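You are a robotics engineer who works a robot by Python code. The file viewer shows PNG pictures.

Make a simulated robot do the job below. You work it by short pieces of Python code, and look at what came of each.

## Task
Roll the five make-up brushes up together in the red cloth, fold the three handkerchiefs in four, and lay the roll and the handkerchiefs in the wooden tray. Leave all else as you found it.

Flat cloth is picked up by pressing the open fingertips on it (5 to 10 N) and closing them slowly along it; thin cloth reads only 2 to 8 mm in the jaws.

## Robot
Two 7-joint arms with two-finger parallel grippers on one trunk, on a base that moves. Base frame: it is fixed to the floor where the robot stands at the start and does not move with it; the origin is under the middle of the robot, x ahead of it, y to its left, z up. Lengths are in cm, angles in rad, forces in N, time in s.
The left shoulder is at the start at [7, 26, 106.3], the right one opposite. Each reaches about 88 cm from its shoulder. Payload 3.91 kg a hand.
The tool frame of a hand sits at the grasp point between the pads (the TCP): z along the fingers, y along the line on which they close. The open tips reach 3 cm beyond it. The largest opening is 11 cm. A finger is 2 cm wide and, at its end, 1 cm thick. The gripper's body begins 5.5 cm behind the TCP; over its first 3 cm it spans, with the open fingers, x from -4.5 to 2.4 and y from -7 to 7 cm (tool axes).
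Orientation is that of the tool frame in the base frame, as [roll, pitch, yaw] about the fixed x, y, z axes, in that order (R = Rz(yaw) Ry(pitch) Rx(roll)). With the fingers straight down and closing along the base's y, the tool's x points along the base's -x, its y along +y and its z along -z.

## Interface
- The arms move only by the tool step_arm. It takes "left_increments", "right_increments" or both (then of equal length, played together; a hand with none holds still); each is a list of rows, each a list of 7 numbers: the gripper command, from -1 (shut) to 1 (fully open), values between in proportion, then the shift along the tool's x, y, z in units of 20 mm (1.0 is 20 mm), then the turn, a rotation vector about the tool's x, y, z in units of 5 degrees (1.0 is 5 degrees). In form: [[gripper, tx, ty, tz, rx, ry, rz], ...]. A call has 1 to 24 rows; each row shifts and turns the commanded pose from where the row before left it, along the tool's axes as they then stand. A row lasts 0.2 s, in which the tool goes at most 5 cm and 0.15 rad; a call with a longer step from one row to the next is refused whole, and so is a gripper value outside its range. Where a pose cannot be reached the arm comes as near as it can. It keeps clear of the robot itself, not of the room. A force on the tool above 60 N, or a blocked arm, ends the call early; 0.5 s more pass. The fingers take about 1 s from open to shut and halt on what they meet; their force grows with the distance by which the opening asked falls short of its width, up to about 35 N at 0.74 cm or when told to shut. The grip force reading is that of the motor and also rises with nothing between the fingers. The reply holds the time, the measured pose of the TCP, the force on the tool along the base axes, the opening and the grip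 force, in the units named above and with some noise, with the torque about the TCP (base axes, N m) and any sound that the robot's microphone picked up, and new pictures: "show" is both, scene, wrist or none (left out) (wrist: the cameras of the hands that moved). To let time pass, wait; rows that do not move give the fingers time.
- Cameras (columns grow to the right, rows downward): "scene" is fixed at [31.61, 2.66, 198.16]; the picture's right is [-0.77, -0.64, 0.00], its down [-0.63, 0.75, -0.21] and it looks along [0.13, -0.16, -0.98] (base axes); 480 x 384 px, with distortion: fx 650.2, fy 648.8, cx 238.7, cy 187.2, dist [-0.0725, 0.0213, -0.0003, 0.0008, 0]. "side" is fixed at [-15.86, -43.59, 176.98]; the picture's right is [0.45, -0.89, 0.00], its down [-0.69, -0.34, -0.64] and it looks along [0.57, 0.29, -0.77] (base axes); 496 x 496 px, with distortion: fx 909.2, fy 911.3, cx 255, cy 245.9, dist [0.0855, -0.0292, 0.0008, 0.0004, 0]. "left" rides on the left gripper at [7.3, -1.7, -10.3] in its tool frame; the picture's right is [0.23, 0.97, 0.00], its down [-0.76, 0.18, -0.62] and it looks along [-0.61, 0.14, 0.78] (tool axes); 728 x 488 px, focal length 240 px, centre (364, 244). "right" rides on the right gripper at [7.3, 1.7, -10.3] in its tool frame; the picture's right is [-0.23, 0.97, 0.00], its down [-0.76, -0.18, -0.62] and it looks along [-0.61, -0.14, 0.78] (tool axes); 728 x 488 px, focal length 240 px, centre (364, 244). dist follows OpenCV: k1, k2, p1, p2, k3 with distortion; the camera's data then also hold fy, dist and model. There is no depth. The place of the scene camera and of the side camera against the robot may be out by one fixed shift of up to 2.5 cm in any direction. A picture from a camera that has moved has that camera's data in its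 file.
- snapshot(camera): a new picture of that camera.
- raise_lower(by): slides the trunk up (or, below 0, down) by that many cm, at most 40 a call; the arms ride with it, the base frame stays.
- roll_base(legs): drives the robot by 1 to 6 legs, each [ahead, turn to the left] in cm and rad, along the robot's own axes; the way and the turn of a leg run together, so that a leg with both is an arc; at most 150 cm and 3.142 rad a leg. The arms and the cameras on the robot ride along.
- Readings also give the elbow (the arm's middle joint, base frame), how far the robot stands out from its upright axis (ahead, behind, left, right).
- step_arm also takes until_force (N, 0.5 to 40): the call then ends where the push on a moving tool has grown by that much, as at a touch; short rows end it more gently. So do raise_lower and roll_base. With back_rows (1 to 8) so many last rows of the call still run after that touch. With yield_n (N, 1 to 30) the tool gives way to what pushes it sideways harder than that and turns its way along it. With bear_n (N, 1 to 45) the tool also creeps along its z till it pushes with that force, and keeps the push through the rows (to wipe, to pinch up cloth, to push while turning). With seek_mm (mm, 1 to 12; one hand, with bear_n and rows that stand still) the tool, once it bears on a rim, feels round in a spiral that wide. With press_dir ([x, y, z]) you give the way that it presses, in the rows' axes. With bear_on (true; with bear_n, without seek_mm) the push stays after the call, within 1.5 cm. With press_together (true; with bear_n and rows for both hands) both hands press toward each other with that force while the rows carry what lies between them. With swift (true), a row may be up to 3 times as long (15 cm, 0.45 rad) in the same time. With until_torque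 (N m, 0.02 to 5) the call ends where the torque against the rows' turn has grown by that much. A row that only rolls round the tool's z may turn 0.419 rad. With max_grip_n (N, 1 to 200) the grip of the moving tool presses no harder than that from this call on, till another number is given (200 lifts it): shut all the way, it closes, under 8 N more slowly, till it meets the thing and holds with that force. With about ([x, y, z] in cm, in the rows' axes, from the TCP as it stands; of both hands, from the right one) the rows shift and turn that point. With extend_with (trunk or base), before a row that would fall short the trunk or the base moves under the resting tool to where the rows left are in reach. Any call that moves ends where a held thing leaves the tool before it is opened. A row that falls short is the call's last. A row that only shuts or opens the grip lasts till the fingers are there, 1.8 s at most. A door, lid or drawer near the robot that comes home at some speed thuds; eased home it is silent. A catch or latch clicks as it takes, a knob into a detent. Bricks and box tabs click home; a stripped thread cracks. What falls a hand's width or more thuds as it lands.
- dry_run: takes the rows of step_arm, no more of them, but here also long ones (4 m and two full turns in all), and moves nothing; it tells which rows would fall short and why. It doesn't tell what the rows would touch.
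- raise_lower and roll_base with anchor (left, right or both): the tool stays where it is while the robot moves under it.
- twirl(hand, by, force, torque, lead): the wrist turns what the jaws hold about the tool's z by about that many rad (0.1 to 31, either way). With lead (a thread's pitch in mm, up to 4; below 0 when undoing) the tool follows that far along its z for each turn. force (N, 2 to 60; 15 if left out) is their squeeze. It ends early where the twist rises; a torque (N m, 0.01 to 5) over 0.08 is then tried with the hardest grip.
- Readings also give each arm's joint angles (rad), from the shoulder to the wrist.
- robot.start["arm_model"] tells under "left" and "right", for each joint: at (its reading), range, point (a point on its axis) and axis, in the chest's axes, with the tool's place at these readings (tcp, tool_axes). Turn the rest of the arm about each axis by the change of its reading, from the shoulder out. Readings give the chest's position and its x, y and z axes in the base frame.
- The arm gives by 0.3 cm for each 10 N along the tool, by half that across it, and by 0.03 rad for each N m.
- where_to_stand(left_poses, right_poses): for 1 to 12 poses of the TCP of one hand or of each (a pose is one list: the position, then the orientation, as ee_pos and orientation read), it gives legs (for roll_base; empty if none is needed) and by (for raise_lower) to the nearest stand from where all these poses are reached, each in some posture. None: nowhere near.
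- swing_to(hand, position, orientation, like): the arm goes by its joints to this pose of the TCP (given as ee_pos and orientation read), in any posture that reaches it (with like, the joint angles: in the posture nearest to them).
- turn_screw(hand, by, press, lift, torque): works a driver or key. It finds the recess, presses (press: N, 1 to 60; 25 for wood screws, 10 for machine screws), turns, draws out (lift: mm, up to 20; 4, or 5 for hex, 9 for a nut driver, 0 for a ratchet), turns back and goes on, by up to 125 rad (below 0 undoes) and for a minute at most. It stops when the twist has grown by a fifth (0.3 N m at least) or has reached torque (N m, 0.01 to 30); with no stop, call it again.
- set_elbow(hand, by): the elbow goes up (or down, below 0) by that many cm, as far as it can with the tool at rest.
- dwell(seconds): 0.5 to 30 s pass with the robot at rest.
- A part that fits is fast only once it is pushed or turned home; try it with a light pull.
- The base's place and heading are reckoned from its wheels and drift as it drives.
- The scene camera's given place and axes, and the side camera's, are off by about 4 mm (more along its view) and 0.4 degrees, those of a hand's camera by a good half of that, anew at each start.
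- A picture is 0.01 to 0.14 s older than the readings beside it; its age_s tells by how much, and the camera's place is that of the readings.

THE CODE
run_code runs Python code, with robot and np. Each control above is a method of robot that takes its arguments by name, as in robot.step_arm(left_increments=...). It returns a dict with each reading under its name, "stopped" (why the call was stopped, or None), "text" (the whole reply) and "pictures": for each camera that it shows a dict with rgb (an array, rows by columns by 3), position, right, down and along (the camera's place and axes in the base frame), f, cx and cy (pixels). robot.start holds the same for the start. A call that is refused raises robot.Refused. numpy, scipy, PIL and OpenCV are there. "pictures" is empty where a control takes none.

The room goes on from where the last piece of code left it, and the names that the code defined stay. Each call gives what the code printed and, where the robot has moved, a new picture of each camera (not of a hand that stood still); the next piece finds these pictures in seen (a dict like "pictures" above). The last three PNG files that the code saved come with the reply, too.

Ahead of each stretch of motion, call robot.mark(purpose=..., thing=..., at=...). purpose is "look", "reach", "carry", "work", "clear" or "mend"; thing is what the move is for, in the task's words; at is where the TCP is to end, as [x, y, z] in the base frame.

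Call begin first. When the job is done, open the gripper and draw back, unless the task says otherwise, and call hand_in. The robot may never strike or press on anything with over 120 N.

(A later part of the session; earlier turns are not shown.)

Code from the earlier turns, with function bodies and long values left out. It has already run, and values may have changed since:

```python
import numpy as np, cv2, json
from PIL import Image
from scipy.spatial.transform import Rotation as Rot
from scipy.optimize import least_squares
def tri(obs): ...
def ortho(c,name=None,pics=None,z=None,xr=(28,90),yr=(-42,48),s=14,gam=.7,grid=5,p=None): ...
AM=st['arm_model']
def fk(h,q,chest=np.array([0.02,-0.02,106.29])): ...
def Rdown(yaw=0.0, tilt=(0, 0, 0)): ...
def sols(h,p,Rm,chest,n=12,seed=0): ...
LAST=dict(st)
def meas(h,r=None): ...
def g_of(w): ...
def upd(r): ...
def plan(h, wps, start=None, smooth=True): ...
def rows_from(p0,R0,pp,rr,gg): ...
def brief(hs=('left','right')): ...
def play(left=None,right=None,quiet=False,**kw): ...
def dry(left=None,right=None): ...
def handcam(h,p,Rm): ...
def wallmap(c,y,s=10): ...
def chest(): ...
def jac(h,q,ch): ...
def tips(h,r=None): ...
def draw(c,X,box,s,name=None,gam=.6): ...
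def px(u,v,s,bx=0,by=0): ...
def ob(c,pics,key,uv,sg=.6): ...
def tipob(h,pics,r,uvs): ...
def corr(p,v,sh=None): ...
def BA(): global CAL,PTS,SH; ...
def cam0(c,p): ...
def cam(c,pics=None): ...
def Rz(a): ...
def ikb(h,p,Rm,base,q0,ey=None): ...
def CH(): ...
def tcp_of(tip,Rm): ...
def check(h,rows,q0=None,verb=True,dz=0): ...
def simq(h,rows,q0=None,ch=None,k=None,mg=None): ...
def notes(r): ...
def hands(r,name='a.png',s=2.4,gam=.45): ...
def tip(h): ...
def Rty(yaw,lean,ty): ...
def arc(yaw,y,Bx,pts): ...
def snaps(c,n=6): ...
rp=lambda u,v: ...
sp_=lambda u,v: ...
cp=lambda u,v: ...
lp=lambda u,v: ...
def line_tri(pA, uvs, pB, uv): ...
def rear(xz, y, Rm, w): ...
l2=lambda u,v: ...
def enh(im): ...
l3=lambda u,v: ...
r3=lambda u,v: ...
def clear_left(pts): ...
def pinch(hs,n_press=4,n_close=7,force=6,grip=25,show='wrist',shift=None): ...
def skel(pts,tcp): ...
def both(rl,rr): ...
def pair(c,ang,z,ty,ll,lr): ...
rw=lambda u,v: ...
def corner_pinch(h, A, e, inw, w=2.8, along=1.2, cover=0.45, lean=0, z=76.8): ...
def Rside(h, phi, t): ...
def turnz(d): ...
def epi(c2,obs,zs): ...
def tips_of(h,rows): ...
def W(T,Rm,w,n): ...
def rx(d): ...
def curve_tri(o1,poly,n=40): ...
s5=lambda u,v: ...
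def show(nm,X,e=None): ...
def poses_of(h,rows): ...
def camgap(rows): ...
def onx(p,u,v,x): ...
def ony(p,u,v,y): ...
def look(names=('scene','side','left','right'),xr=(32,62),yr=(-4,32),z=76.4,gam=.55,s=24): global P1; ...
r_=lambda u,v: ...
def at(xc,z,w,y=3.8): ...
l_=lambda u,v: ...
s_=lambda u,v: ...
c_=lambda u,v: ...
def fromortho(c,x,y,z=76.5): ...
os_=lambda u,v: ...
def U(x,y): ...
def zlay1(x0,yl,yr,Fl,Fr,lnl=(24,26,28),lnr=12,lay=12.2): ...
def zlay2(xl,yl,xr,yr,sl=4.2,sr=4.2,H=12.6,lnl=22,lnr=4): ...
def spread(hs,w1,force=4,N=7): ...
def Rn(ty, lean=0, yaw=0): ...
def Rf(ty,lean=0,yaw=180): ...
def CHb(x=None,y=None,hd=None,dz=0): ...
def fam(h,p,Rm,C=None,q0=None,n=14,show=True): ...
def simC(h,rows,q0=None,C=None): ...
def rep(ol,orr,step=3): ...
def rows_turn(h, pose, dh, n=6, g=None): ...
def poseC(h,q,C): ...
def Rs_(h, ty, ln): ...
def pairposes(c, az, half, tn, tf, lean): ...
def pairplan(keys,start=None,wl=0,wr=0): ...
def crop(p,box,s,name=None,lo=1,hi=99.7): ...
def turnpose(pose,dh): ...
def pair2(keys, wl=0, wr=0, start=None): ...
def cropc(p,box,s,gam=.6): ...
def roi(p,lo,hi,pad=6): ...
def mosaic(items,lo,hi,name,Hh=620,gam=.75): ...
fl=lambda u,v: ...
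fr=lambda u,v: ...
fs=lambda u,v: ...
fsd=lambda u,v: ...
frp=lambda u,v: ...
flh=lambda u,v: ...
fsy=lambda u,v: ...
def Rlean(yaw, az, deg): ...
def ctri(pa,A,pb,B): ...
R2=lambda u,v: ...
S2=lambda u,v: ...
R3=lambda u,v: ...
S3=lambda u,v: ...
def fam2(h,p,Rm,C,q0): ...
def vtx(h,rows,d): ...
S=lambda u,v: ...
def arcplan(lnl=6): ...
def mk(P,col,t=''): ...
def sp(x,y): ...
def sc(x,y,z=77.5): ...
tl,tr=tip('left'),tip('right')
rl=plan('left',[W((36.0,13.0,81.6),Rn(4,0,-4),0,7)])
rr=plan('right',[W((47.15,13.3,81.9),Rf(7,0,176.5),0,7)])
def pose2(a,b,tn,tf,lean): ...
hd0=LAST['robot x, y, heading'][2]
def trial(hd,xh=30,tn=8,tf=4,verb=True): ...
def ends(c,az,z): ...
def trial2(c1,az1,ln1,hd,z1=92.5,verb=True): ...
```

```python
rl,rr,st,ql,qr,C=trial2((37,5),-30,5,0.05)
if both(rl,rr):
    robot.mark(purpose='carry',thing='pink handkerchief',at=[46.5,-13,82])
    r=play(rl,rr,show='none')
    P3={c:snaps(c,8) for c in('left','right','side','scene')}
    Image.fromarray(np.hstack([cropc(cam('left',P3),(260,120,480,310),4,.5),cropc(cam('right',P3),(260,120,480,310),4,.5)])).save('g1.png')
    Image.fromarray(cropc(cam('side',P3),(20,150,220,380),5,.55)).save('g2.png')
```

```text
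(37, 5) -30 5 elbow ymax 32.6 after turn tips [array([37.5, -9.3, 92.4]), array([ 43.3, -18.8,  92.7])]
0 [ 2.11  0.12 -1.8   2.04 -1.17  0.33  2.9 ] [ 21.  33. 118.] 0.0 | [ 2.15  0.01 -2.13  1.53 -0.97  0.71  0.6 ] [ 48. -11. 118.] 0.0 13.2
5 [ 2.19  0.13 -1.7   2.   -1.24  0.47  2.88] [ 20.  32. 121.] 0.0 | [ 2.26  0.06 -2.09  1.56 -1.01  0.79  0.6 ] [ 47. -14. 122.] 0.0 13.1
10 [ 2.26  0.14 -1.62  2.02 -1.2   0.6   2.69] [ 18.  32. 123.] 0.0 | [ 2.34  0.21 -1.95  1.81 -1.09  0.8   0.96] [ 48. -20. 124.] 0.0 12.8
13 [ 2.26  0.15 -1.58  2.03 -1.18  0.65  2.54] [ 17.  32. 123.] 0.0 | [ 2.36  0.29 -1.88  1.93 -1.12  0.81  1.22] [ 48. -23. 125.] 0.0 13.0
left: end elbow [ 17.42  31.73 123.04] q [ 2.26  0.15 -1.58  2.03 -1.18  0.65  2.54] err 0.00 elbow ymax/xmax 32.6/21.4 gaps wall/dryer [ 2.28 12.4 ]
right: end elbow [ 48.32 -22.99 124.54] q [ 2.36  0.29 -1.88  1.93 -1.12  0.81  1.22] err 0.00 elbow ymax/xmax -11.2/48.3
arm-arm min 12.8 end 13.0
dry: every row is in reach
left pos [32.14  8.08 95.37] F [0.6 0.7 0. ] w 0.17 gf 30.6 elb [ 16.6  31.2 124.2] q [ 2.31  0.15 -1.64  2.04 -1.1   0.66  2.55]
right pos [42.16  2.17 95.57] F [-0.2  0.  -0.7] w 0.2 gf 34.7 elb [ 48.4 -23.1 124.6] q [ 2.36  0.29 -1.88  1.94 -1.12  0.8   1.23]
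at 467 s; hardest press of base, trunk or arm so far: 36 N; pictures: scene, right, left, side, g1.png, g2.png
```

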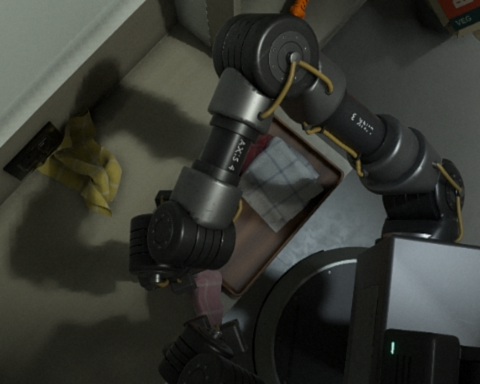

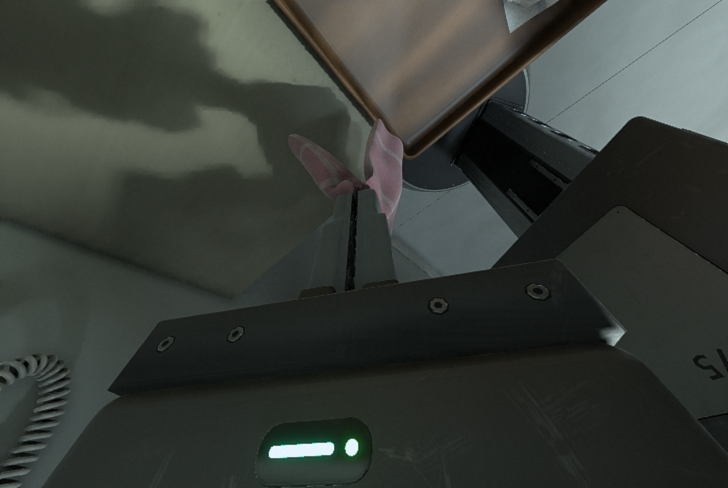

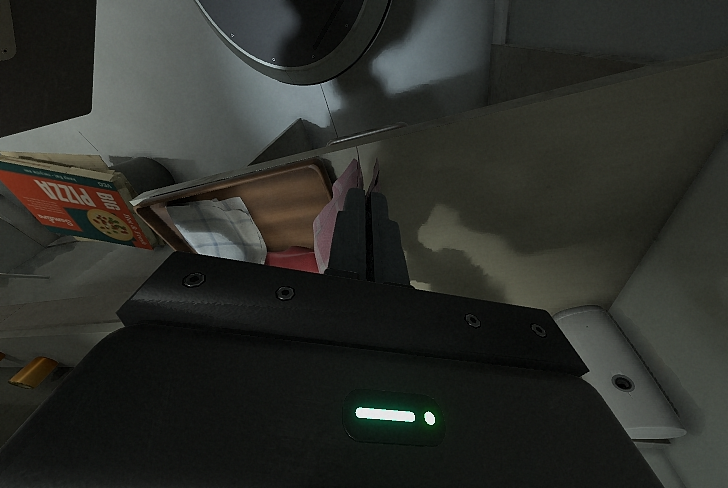

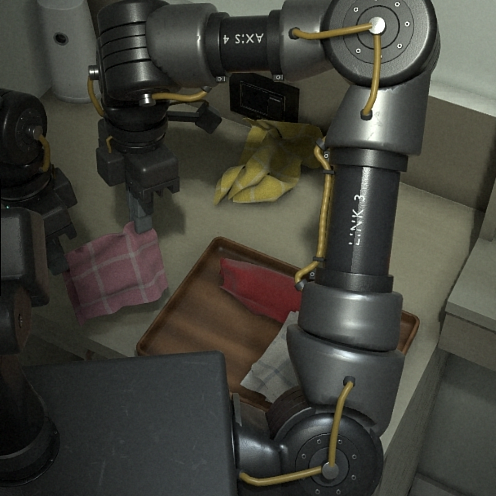

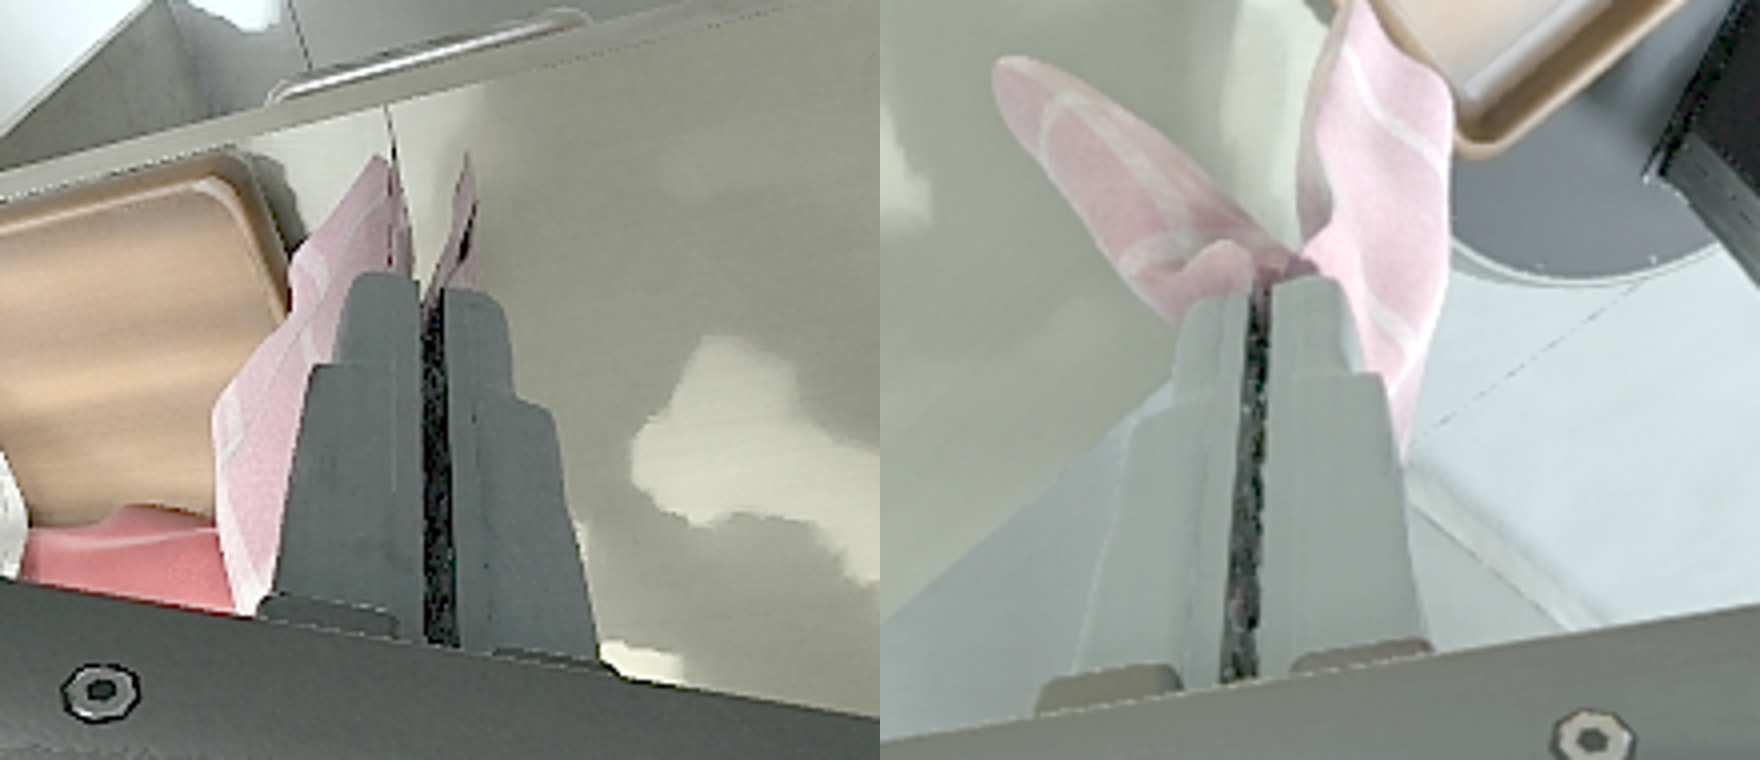

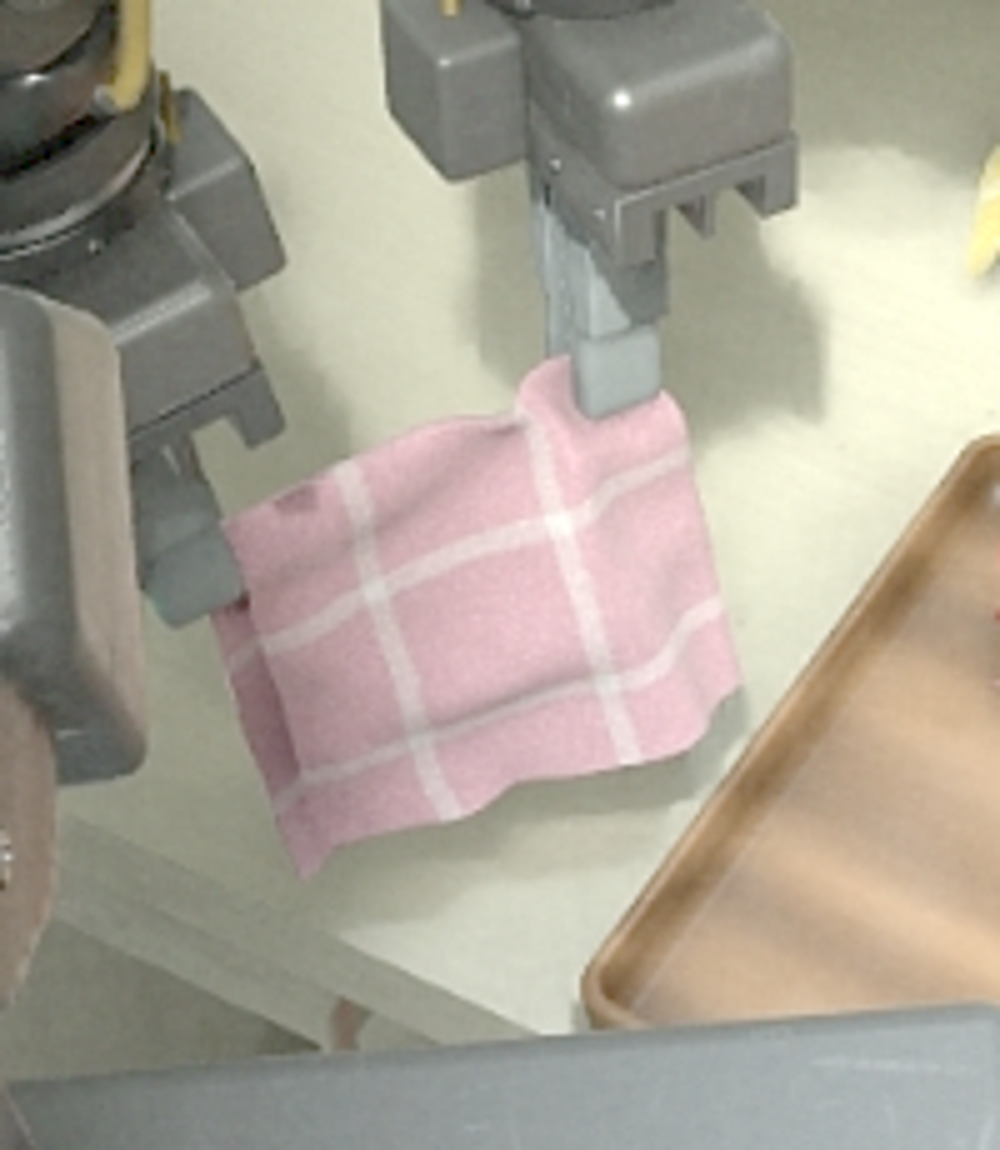

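```python
r=upd(robot.roll_base(legs=[[0,-0.50]]));print(r['stopped'],LAST['robot x, y, heading'],tip('left'),tip('right'));brief(['left','right'])
P3={c:snaps(c,8) for c in('left','right','side','scene')}
Image.fromarray(np.hstack([ortho(c,None,P3,z=78.4,xr=(30,58),yr=(-32,4),s=22,grid=2,gam=.55) for c in('left','right')])).save('g1.png')
Image.fromarray(np.hstack([ortho(c,None,P3,z=78.4,xr=(30,58),yr=(-32,4),s=22,grid=2,gam=.55) for c in('scene','side')])).save('g2.png')
```

```text
None [1.74, -11.66, 0.061] [37.79 -8.77 92.37] [ 43.56 -18.19  92.56]
left pos [37.9  -8.44 95.35] F [ 0.4  0.7 -0.5] w 0.17 gf 31.3 elb [ 35.   19.2 124.2] q [ 2.31  0.15 -1.64  2.04 -1.1   0.66  2.55]
right pos [ 43.97 -18.36  95.53] F [-0.4 -0.2 -0.7] w 0.2 gf 34.7 elb [ 37.6 -43.6 124.5] q [ 2.36  0.29 -1.88  1.94 -1.12  0.8   1.23]
at 470 s; hardest press of base, trunk or arm so far: 36 N; pictures: scene, right, left, side, g1.png, g2.png
```

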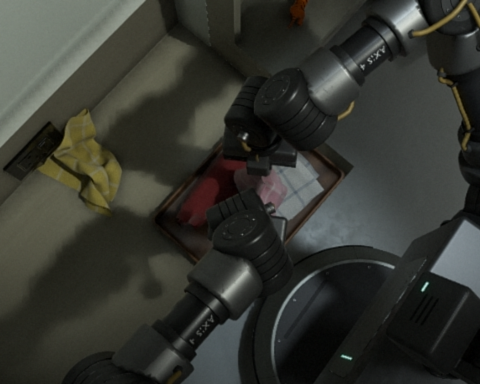

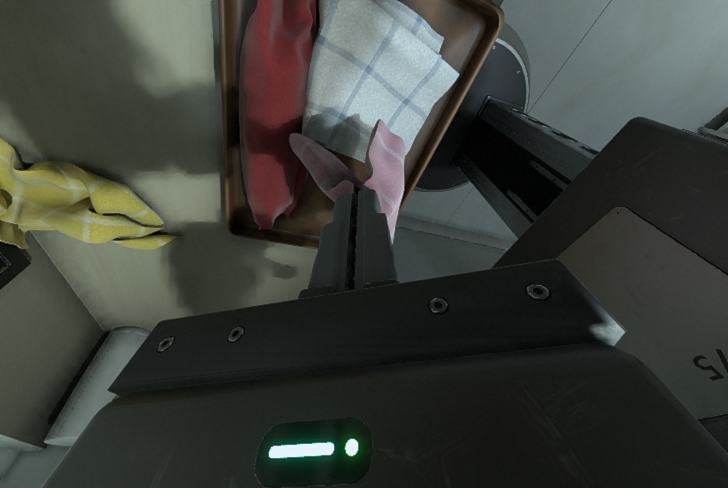

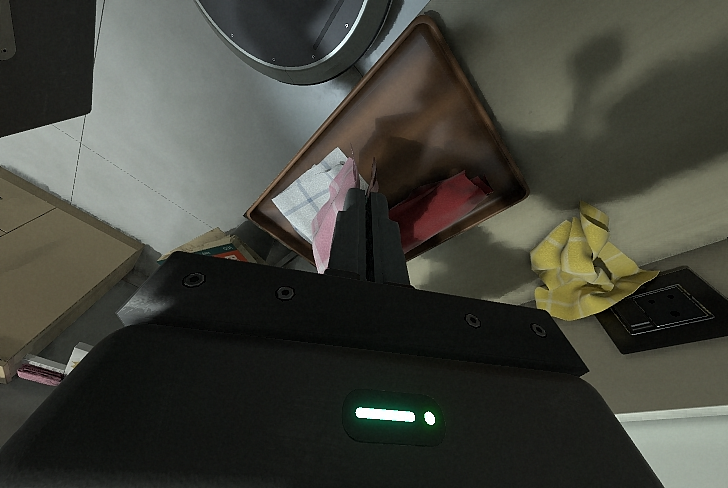

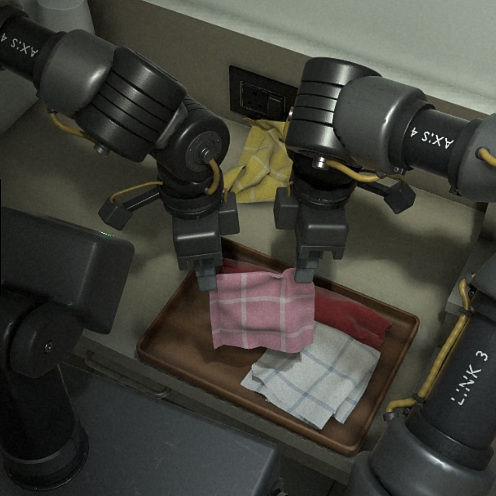

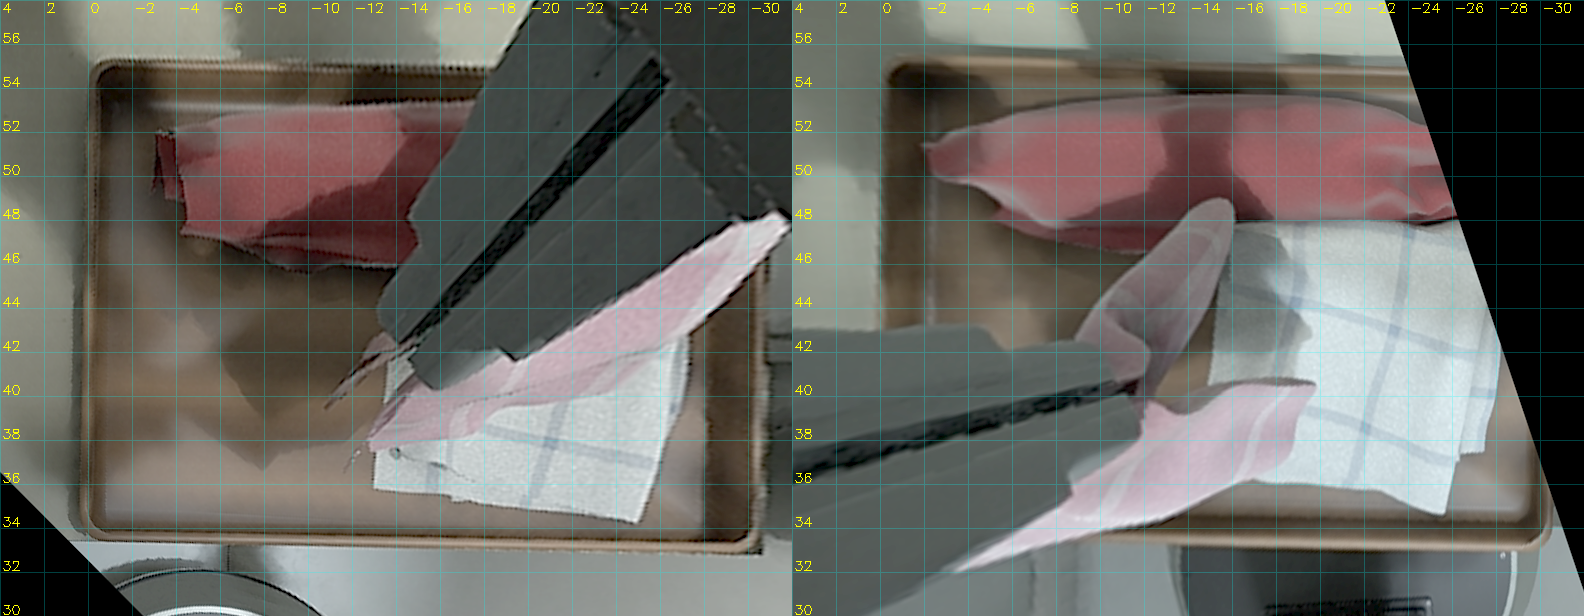

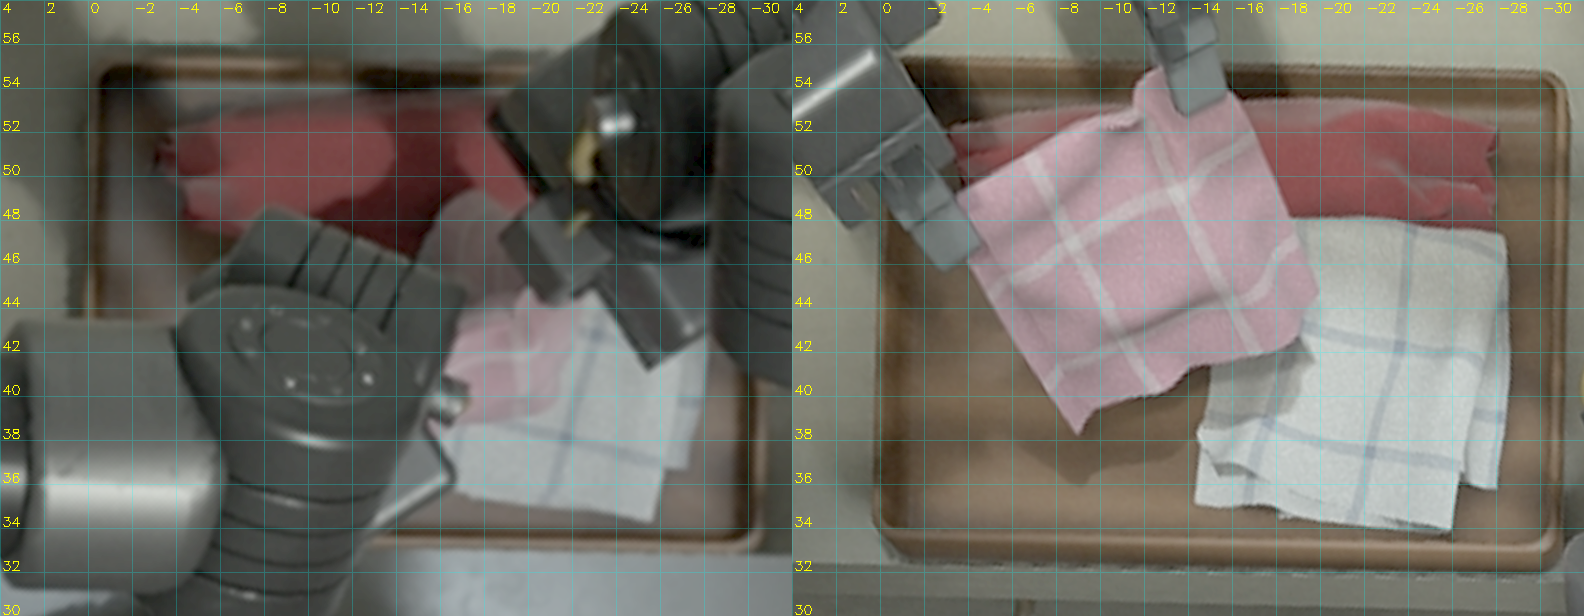

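```python
YL,YR=-2.2,-13.25
m=ends((35.3,-10.5),-75,92.4)
rl,rr=pair2([(m[0],m[1],6,6,14,6),((29.2,YL,90.6),(29.2,YR,90.9),8,4,23,6),((28.8,YL,87.6),(28.8,YR,87.9),8,4,24,3)])
if both(rl,rr):
    r=play(rl[:13],rr[:13],show='none');print(tip('left'),tip('right'))
    P3={c:snaps(c,6) for c in('left','right','side','scene')}
    Image.fromarray(np.hstack([cropc(cam('left',P3),(230,80,500,310),3,.5),cropc(cam('right',P3),(230,80,500,310),3,.5)])).save('g1.png')
    Image.fromarray(cropc(cam('side',P3),(90,230,330,450),4,.55)).save('g2.png')
```

```text
left: end elbow [ 37.48  27.66 117.55] q [ 2.11  0.37 -1.64  2.29 -0.95  0.79  2.14] err 0.00 elbow ymax/xmax 28.0/37.5 gaps wall/dryer [ 6.92 -1.42]
right: end elbow [ 42.89 -41.03 118.1 ] q [ 2.11  0.24 -1.6   2.22 -0.94  0.77  2.33] err 0.00 elbow ymax/xmax -41.0/42.9
arm-arm min 13.0 end 13.2
dry: every row is in reach
left pos [30.15 -1.76 92.34] F [ 0.4  0.5 -0.3] w 0.17 gf 31.3 elb [ 36.6  27.8 118.9] q [ 2.15  0.38 -1.61  2.27 -0.96  0.84  2.15]
right pos [ 30.14 -13.49  92.63] F [ 0.1  0.5 -0.8] w 0.2 gf 34.9 elb [ 42.2 -41.5 119.2] q [ 2.14  0.25 -1.56  2.2  -0.96  0.81  2.33]
[28.98 -2.18 89.61] [ 28.96 -13.27  89.88]
at 474 s; hardest press of base, trunk or arm so far: 36 N; pictures: scene, right, left, side, g1.png, g2.png
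```

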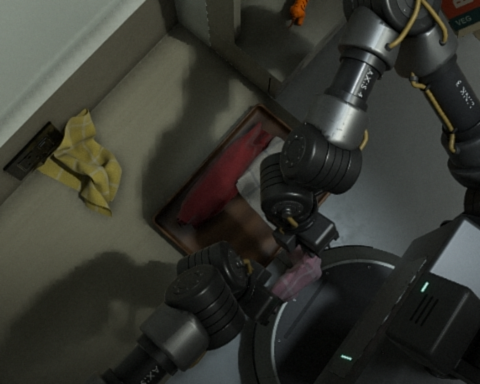

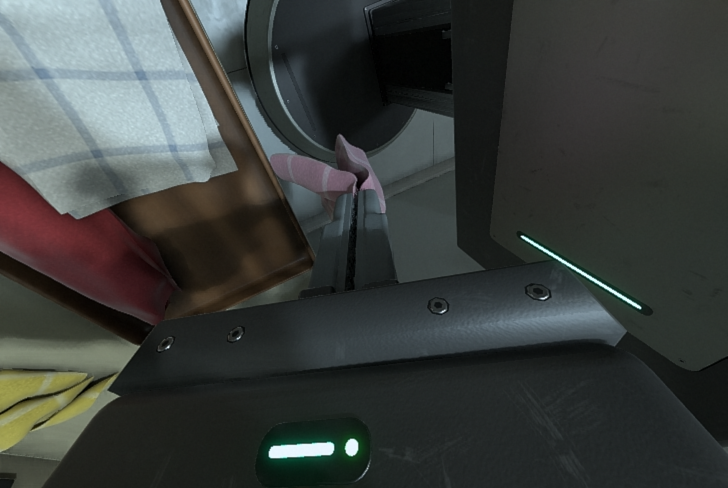

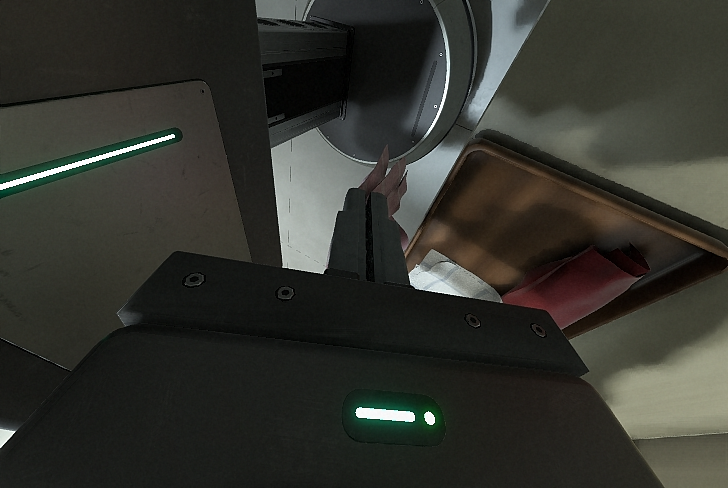

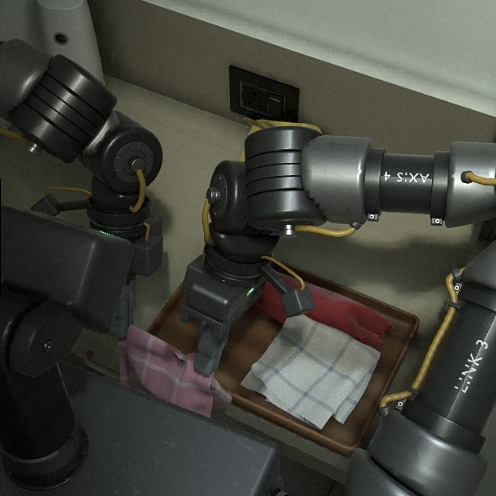

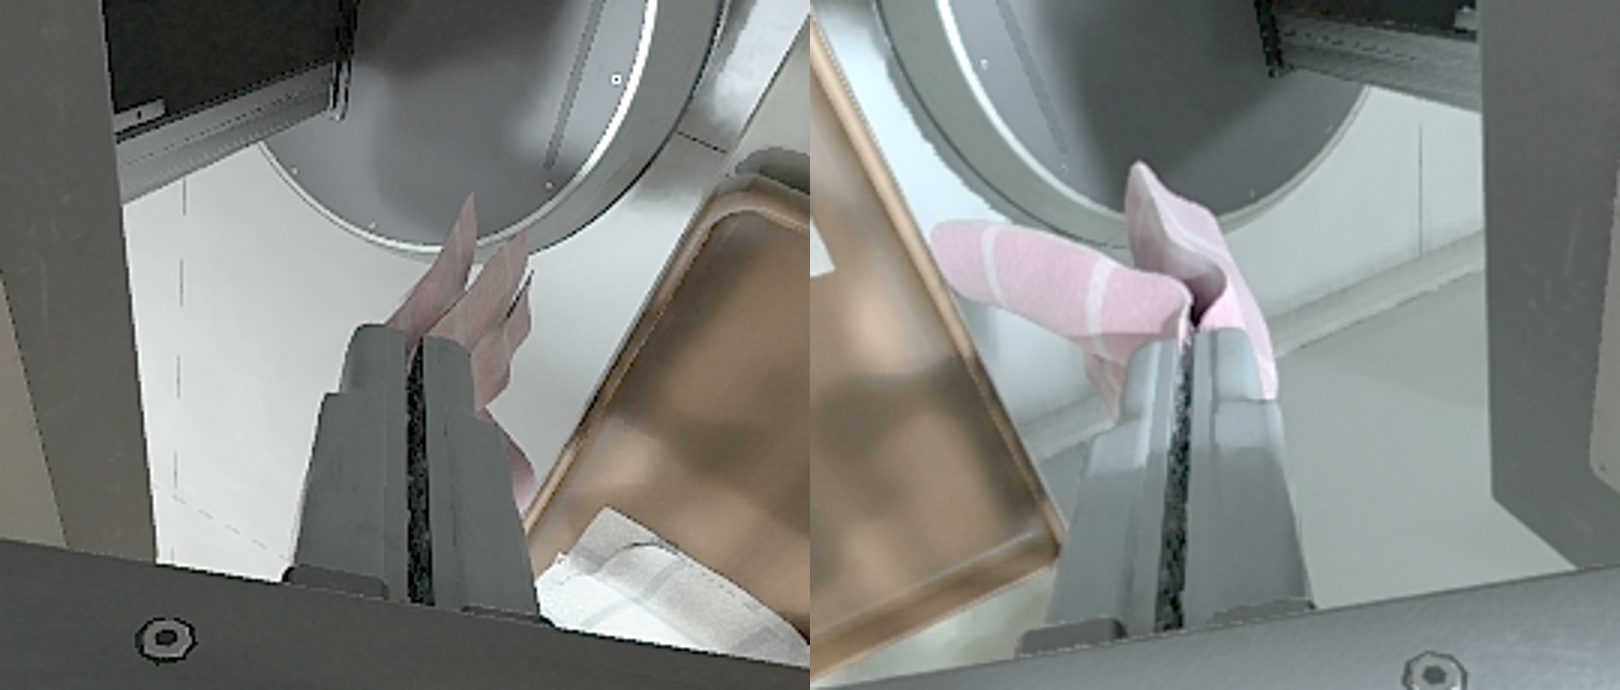

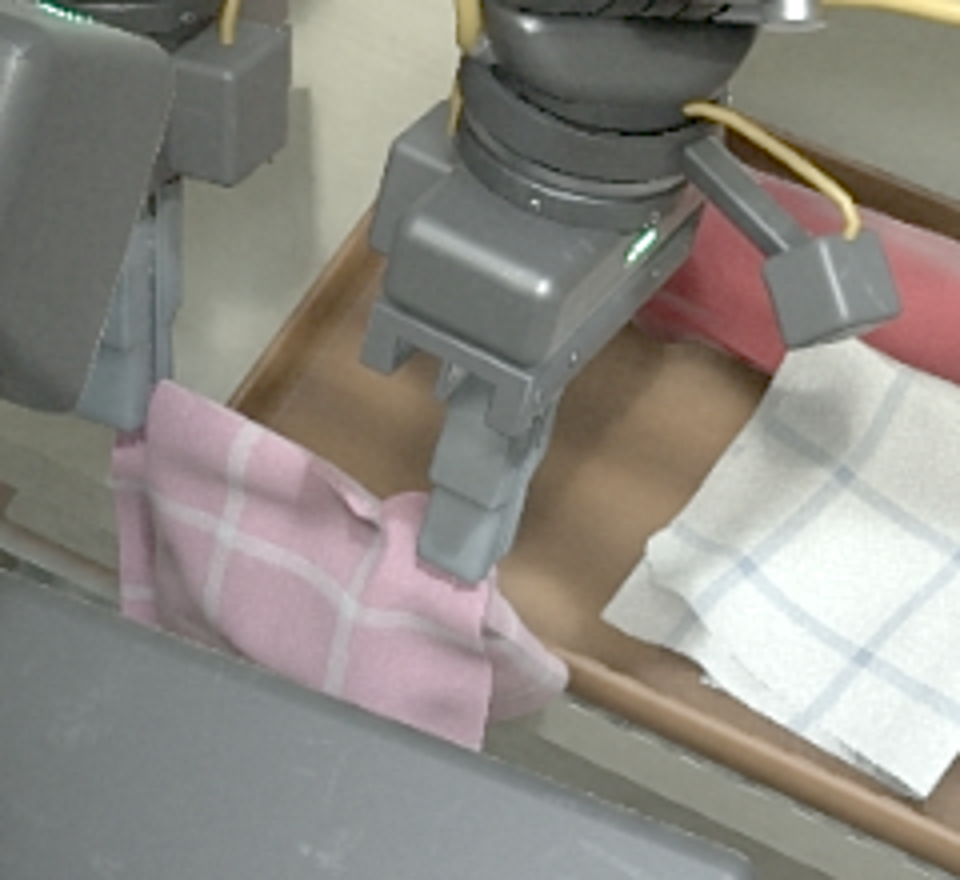

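```python
print(LAST['text'])
p,Rm=meas('left');q0=LAST['left_joint angles']
for s in fam2('left',p,Rm,CH(),q0): print(s)
keys=[((x,YL,z),(x,YR,z+.3),8,4,ln,n) for x,z,ln,n in((28.8,86.4,24,3),(37,85.4,27,7),(41,83.6,30,4),(44.6,81,33,5),(46.0,79.7,35,4))]
rl2,rr2=pair2(keys)
def qfor(h,p,Rm,q3,q0,C=None):
    c,A=C or CH();pl=A.T@(p-c);Rl=A.T@Rm;rg=np.array(AM[h]['range']);q0=np.array(q0)
    def res(x):
        a,B,_=fk(h,np.r_[x[:2],q3,x[2:]],np.zeros(3));return np.r_[(a-pl)/10,Rot.from_matrix(Rl@B.T).as_rotvec()]
    idx=[0,1,3,4,5,6];s=least_squares(res,np.clip(q0[idx],rg[idx,0]+.01,rg[idx,1]-.01),bounds=(rg[idx,0],rg[idx,1]),max_nfev=60)
    return np.r_[s.x[:2],q3,s.x[2:]]
for q3 in(-1.61,-2.0,-2.3):
    o=simC('left',rl2,qfor('left',p,Rm,q3,q0))
    print(q3,[(np.round(x[1][3]).tolist(),round(clear_left(x[1])[1],1)) for x in o[::3]])
```

```text
clock: 472.6
left_ee_pos: [30.15, -1.76, 92.34]
left_orientation: [-2.733, 0.127, 1.627]
left_force: [0.4, 0.5, -0.3]
left_wrist_torque: [-0.06, 0.04, 0.02]
left_width: 0.17
left_finger_force: 31.3
left_joint angles: [2.154, 0.382, -1.611, 2.267, -0.962, 0.84, 2.145]
left_elbow: [36.6, 27.8, 118.9]
right_ee_pos: [30.14, -13.49, 92.63]
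right_orientation: [2.737, 0.07, -1.595]
right_force: [0.1, 0.5, -0.8]
right_wrist_torque: [-0.02, 0.03, 0.04]
right_width: 0.2
right_finger_force: 34.9
right_joint angles: [2.14, 0.25, -1.562, 2.201, -0.962, 0.815, 2.332]
right_elbow: [42.2, -41.5, 119.2]
left joints allow a turn about the tool's z of: [5.061, -0.873]
right joints allow a turn about the tool's z of: [0.698, -5.236]
trunk travel left (down, up): [-50.0, 44.0]
robot x, y, heading: [1.74, -11.66, 0.063]
stands out: [46.0, 28.0, 44.0, 39.0]
chest position: [1.69, -11.71, 99.01]
chest axes: [[0.9979, 0.0643, -0.0001], [-0.0643, 0.9979, -0.0001], [0.0001, 0.0001, 1.0]]
hardest press of base, trunk or arm so far: 36 N
stops so far: 1
q3 -1.5 elb [ 38.  28. 117.] gaps [ 7.  -1.9] q5 -1.08
q3 -1.8 elb [ 34.  27. 122.] gaps [7.7 1.9] q5 -0.77
q3 -2.1 elb [ 30.  24. 128.] gaps [10.4  6.6] q5 -0.45
q3 -2.3 elb [ 27.  21. 130.] gaps [13.6 10.7] q5 -0.21
q3 -2.5 elb [ 24.  17. 133.] gaps [17.9 15.5] q5 0.04
-1.61 [([37.0, 28.0, 118.0], np.float64(-1.0)), ([38.0, 27.0, 117.0], np.float64(-1.9)), ([39.0, 27.0, 116.0], np.float64(-1.9)), ([39.0, 25.0, 116.0], np.float64(-1.1)), ([40.0, 23.0, 116.0], np.float64(0.3)), ([41.0, 21.0, 115.0], np.float64(2.3)), ([42.0, 19.0, 114.0], np.float64(4.4)), ([42.0, 18.0, 113.0], np.float64(6.2))]
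-2.0 [([32.0, 25.0, 125.0], np.float64(4.5)), ([34.0, 25.0, 124.0], np.float64(3.2)), ([35.0, 24.0, 123.0], np.float64(2.8)), ([36.0, 22.0, 122.0], np.float64(3.1)), ([37.0, 21.0, 121.0], np.float64(3.4)), ([39.0, 19.0, 119.0], np.float64(4.2)), ([40.0, 18.0, 117.0], np.float64(5.2)), ([41.0, 17.0, 115.0], np.float64(6.4))]
-2.3 [([28.0, 22.0, 130.0], np.float64(9.7)), ([31.0, 22.0, 128.0], np.float64(7.1)), ([33.0, 22.0, 126.0], np.float64(5.5)), ([35.0, 21.0, 124.0], np.float64(4.6)), ([37.0, 20.0, 122.0], np.float64(4.2)), ([39.0, 19.0, 119.0], np.float64(4.6)), ([40.0, 18.0, 117.0], np.float64(5.4)), ([41.0, 17.0, 115.0], np.float64(6.4))]
at 474 s; hardest press of base, trunk or arm so far: 36 N; pictures: none, as the robot has not moved
```

```python
upd(robot.set_elbow(hand='left',by=7.5));brief(['left'])
rl2,rr2=pair2(keys)
ok=both(rl2,rr2);g=min(clear_left(x[1])[1] for x in check('left',rl2,verb=False));print(g)
if ok and g>2:
    robot.mark(purpose='carry',thing='pink handkerchief',at=[47.7,-13.4,82.4])
    r=play(rl2[:14],rr2[:14],show='none');print(tip('left'),tip('right'))
    P3={c:snaps(c,6) for c in('left','right','side','scene')}
    Image.fromarray(np.hstack([cropc(cam('left',P3),(230,80,500,310),3,.5),cropc(cam('right',P3),(230,80,500,310),3,.5)])).save('g1.png')
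    Image.fromarray(cropc(cam('side',P3),(110,210,350,430),4,.55)).save('g2.png')
```

```text
left pos [30.12 -1.82 92.34] F [0.8 0.5 0.1] w 0.17 gf 30.9 elb [ 31.5  25.6 125.9] q [ 2.42  0.32 -2.    2.27 -0.56  0.85  2.16]
left: end elbow [ 41.36  16.84 114.9 ] q [ 2.06  0.06 -2.29  1.5  -0.85  1.15  1.47] err 0.00 elbow ymax/xmax 25.5/41.4 gaps wall/dryer [9.45 2.85]
right: end elbow [ 45.49 -34.44 112.97] q [ 1.99  0.06 -2.11  1.46 -1.07  1.08  1.51] err 0.00 elbow ymax/xmax -34.4/45.5
arm-arm min 13.1 end 13.2
dry: every row is in reach
2.854413228674969
left pos [42.47 -1.8  86.16] F [ 0.3  0.1 -0.1] w 0.17 gf 31.4 elb [ 37.8  20.3 120.4] q [ 2.23  0.16 -2.25  1.81 -0.64  1.02  1.75]
right pos [ 42.57 -13.47  86.49] F [-0.1  0.1 -0.8] w 0.2 gf 34.9 elb [ 44.5 -38.5 115.4] q [ 2.05  0.17 -1.9   1.75 -1.08  0.93  1.76]
[40.99 -2.22 83.58] [ 41.09 -13.27  83.89]
at 478 s; hardest press of base, trunk or arm so far: 36 N; pictures: scene, right, left, side, g1.png, g2.png
```

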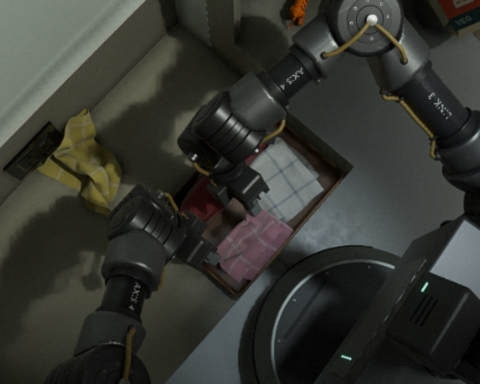

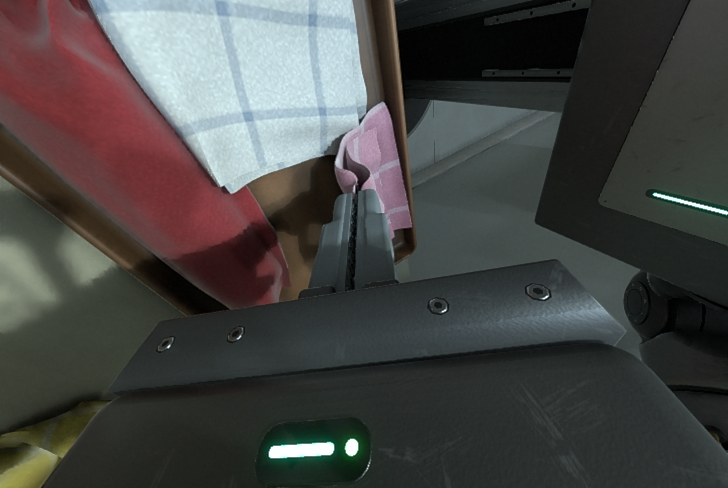

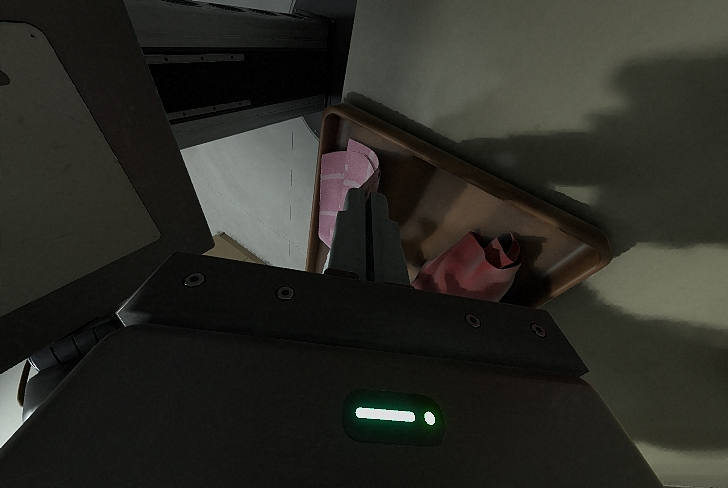

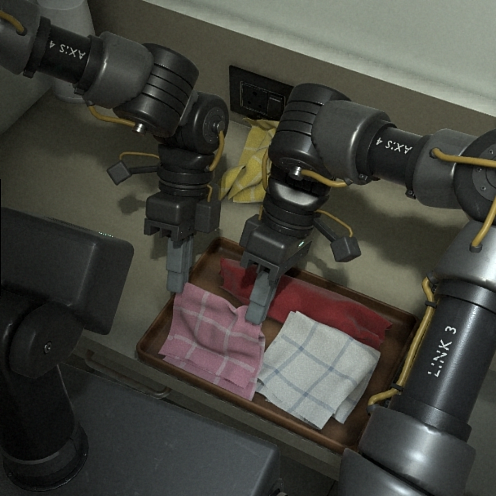

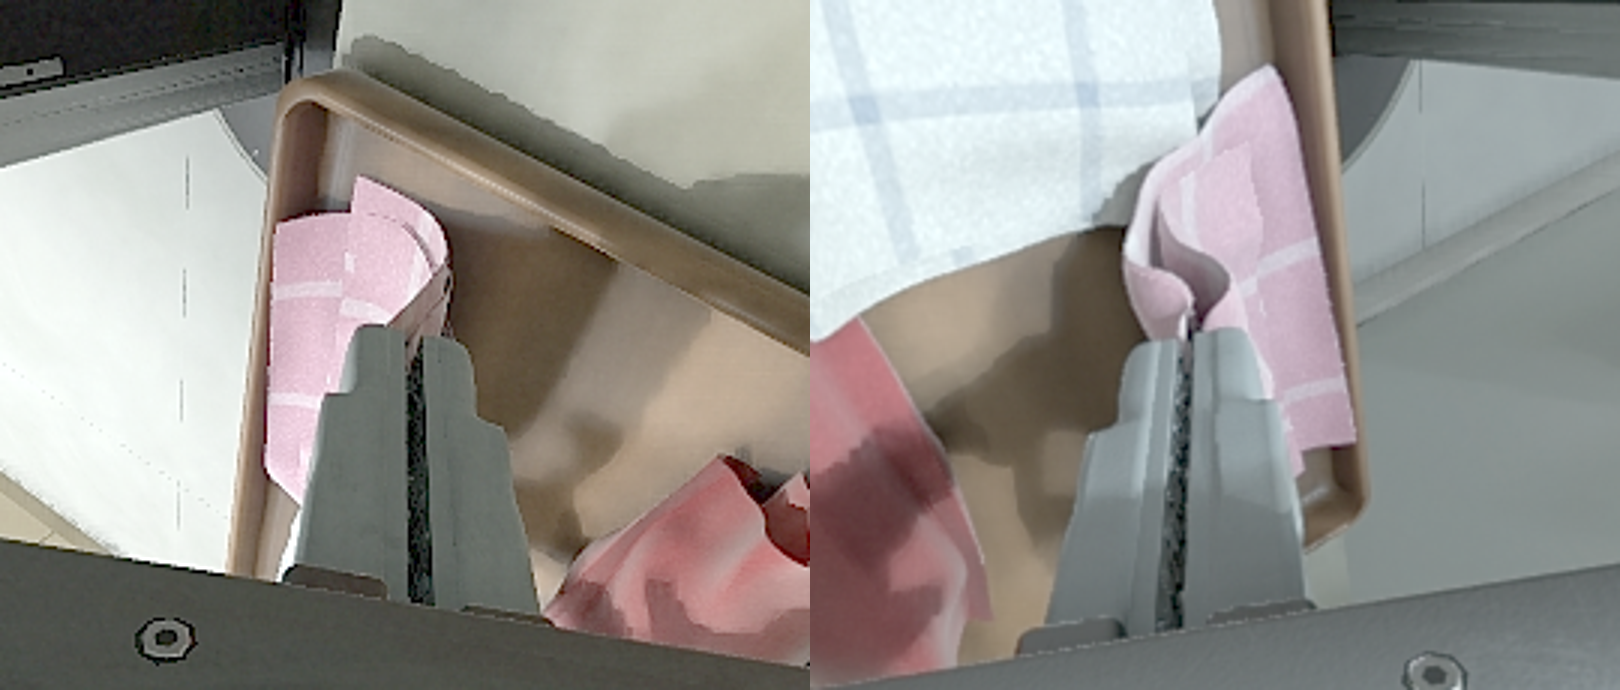

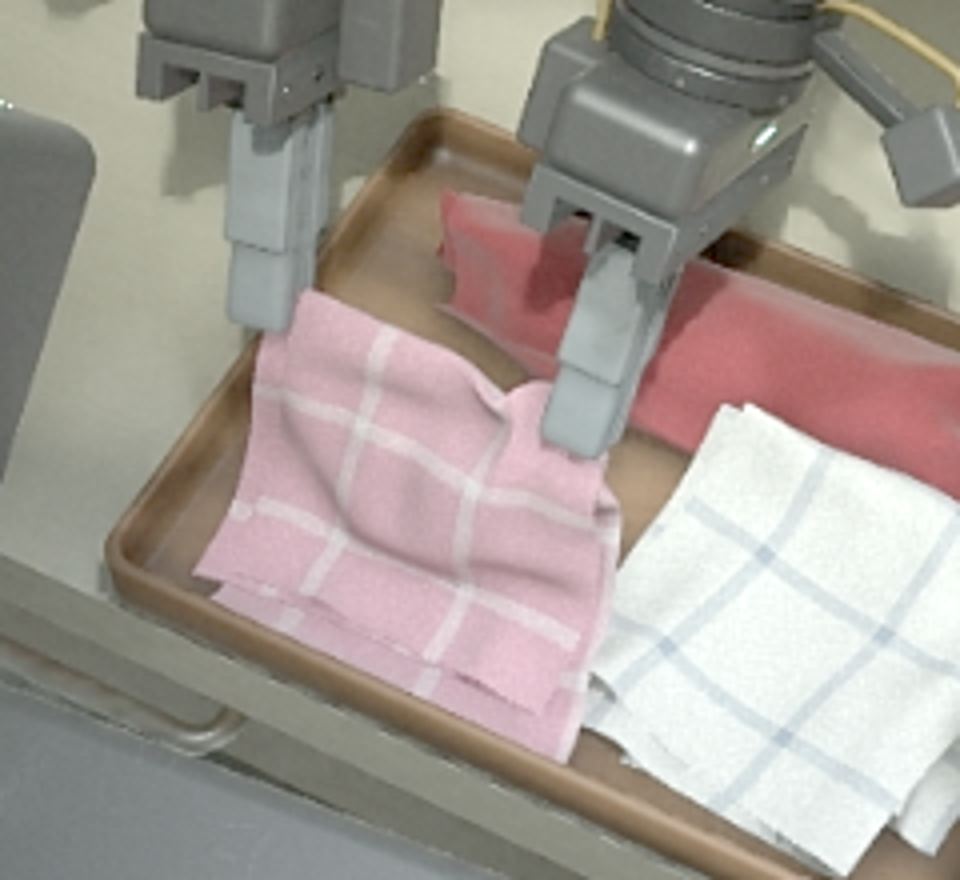

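```python
r=play(rl2[14:],rr2[14:],show='none');print(tip('left'),tip('right'))
P3={c:snaps(c,6) for c in('left','right','side','scene')}
Image.fromarray(np.hstack([cropc(cam('left',P3),(230,80,500,310),3,.5),cropc(cam('right',P3),(230,80,500,310),3,.5)])).save('g1.png')
Image.fromarray(cropc(cam('side',P3),(120,220,320,420),5,.55)).save('g2.png')
Image.fromarray(np.hstack([ortho(c,None,P3,z=77.2,xr=(31,56),yr=(-22,3),s=30,grid=2,gam=.55) for c in('scene','side')])).save('g3.png')
```

```text
left pos [47.76 -1.86 82.1 ] F [ 0.5  0.1 -0.1] w 0.17 gf 31.3 elb [ 41.1  16.5 115.4] q [ 2.08  0.05 -2.33  1.51 -0.77  1.17  1.52]
right pos [ 47.75 -13.48  82.42] F [-0.3  0.1 -0.7] w 0.2 gf 34.9 elb [ 45.6 -34.3 112.8] q [ 1.99  0.05 -2.1   1.46 -1.09  1.08  1.5 ]
[46.05 -2.28 79.67] [ 46.04 -13.28  79.97]
at 480 s; hardest press of base, trunk or arm so far: 36 N; pictures: scene, right, left, side, g1.png, g2.png, g3.png
```

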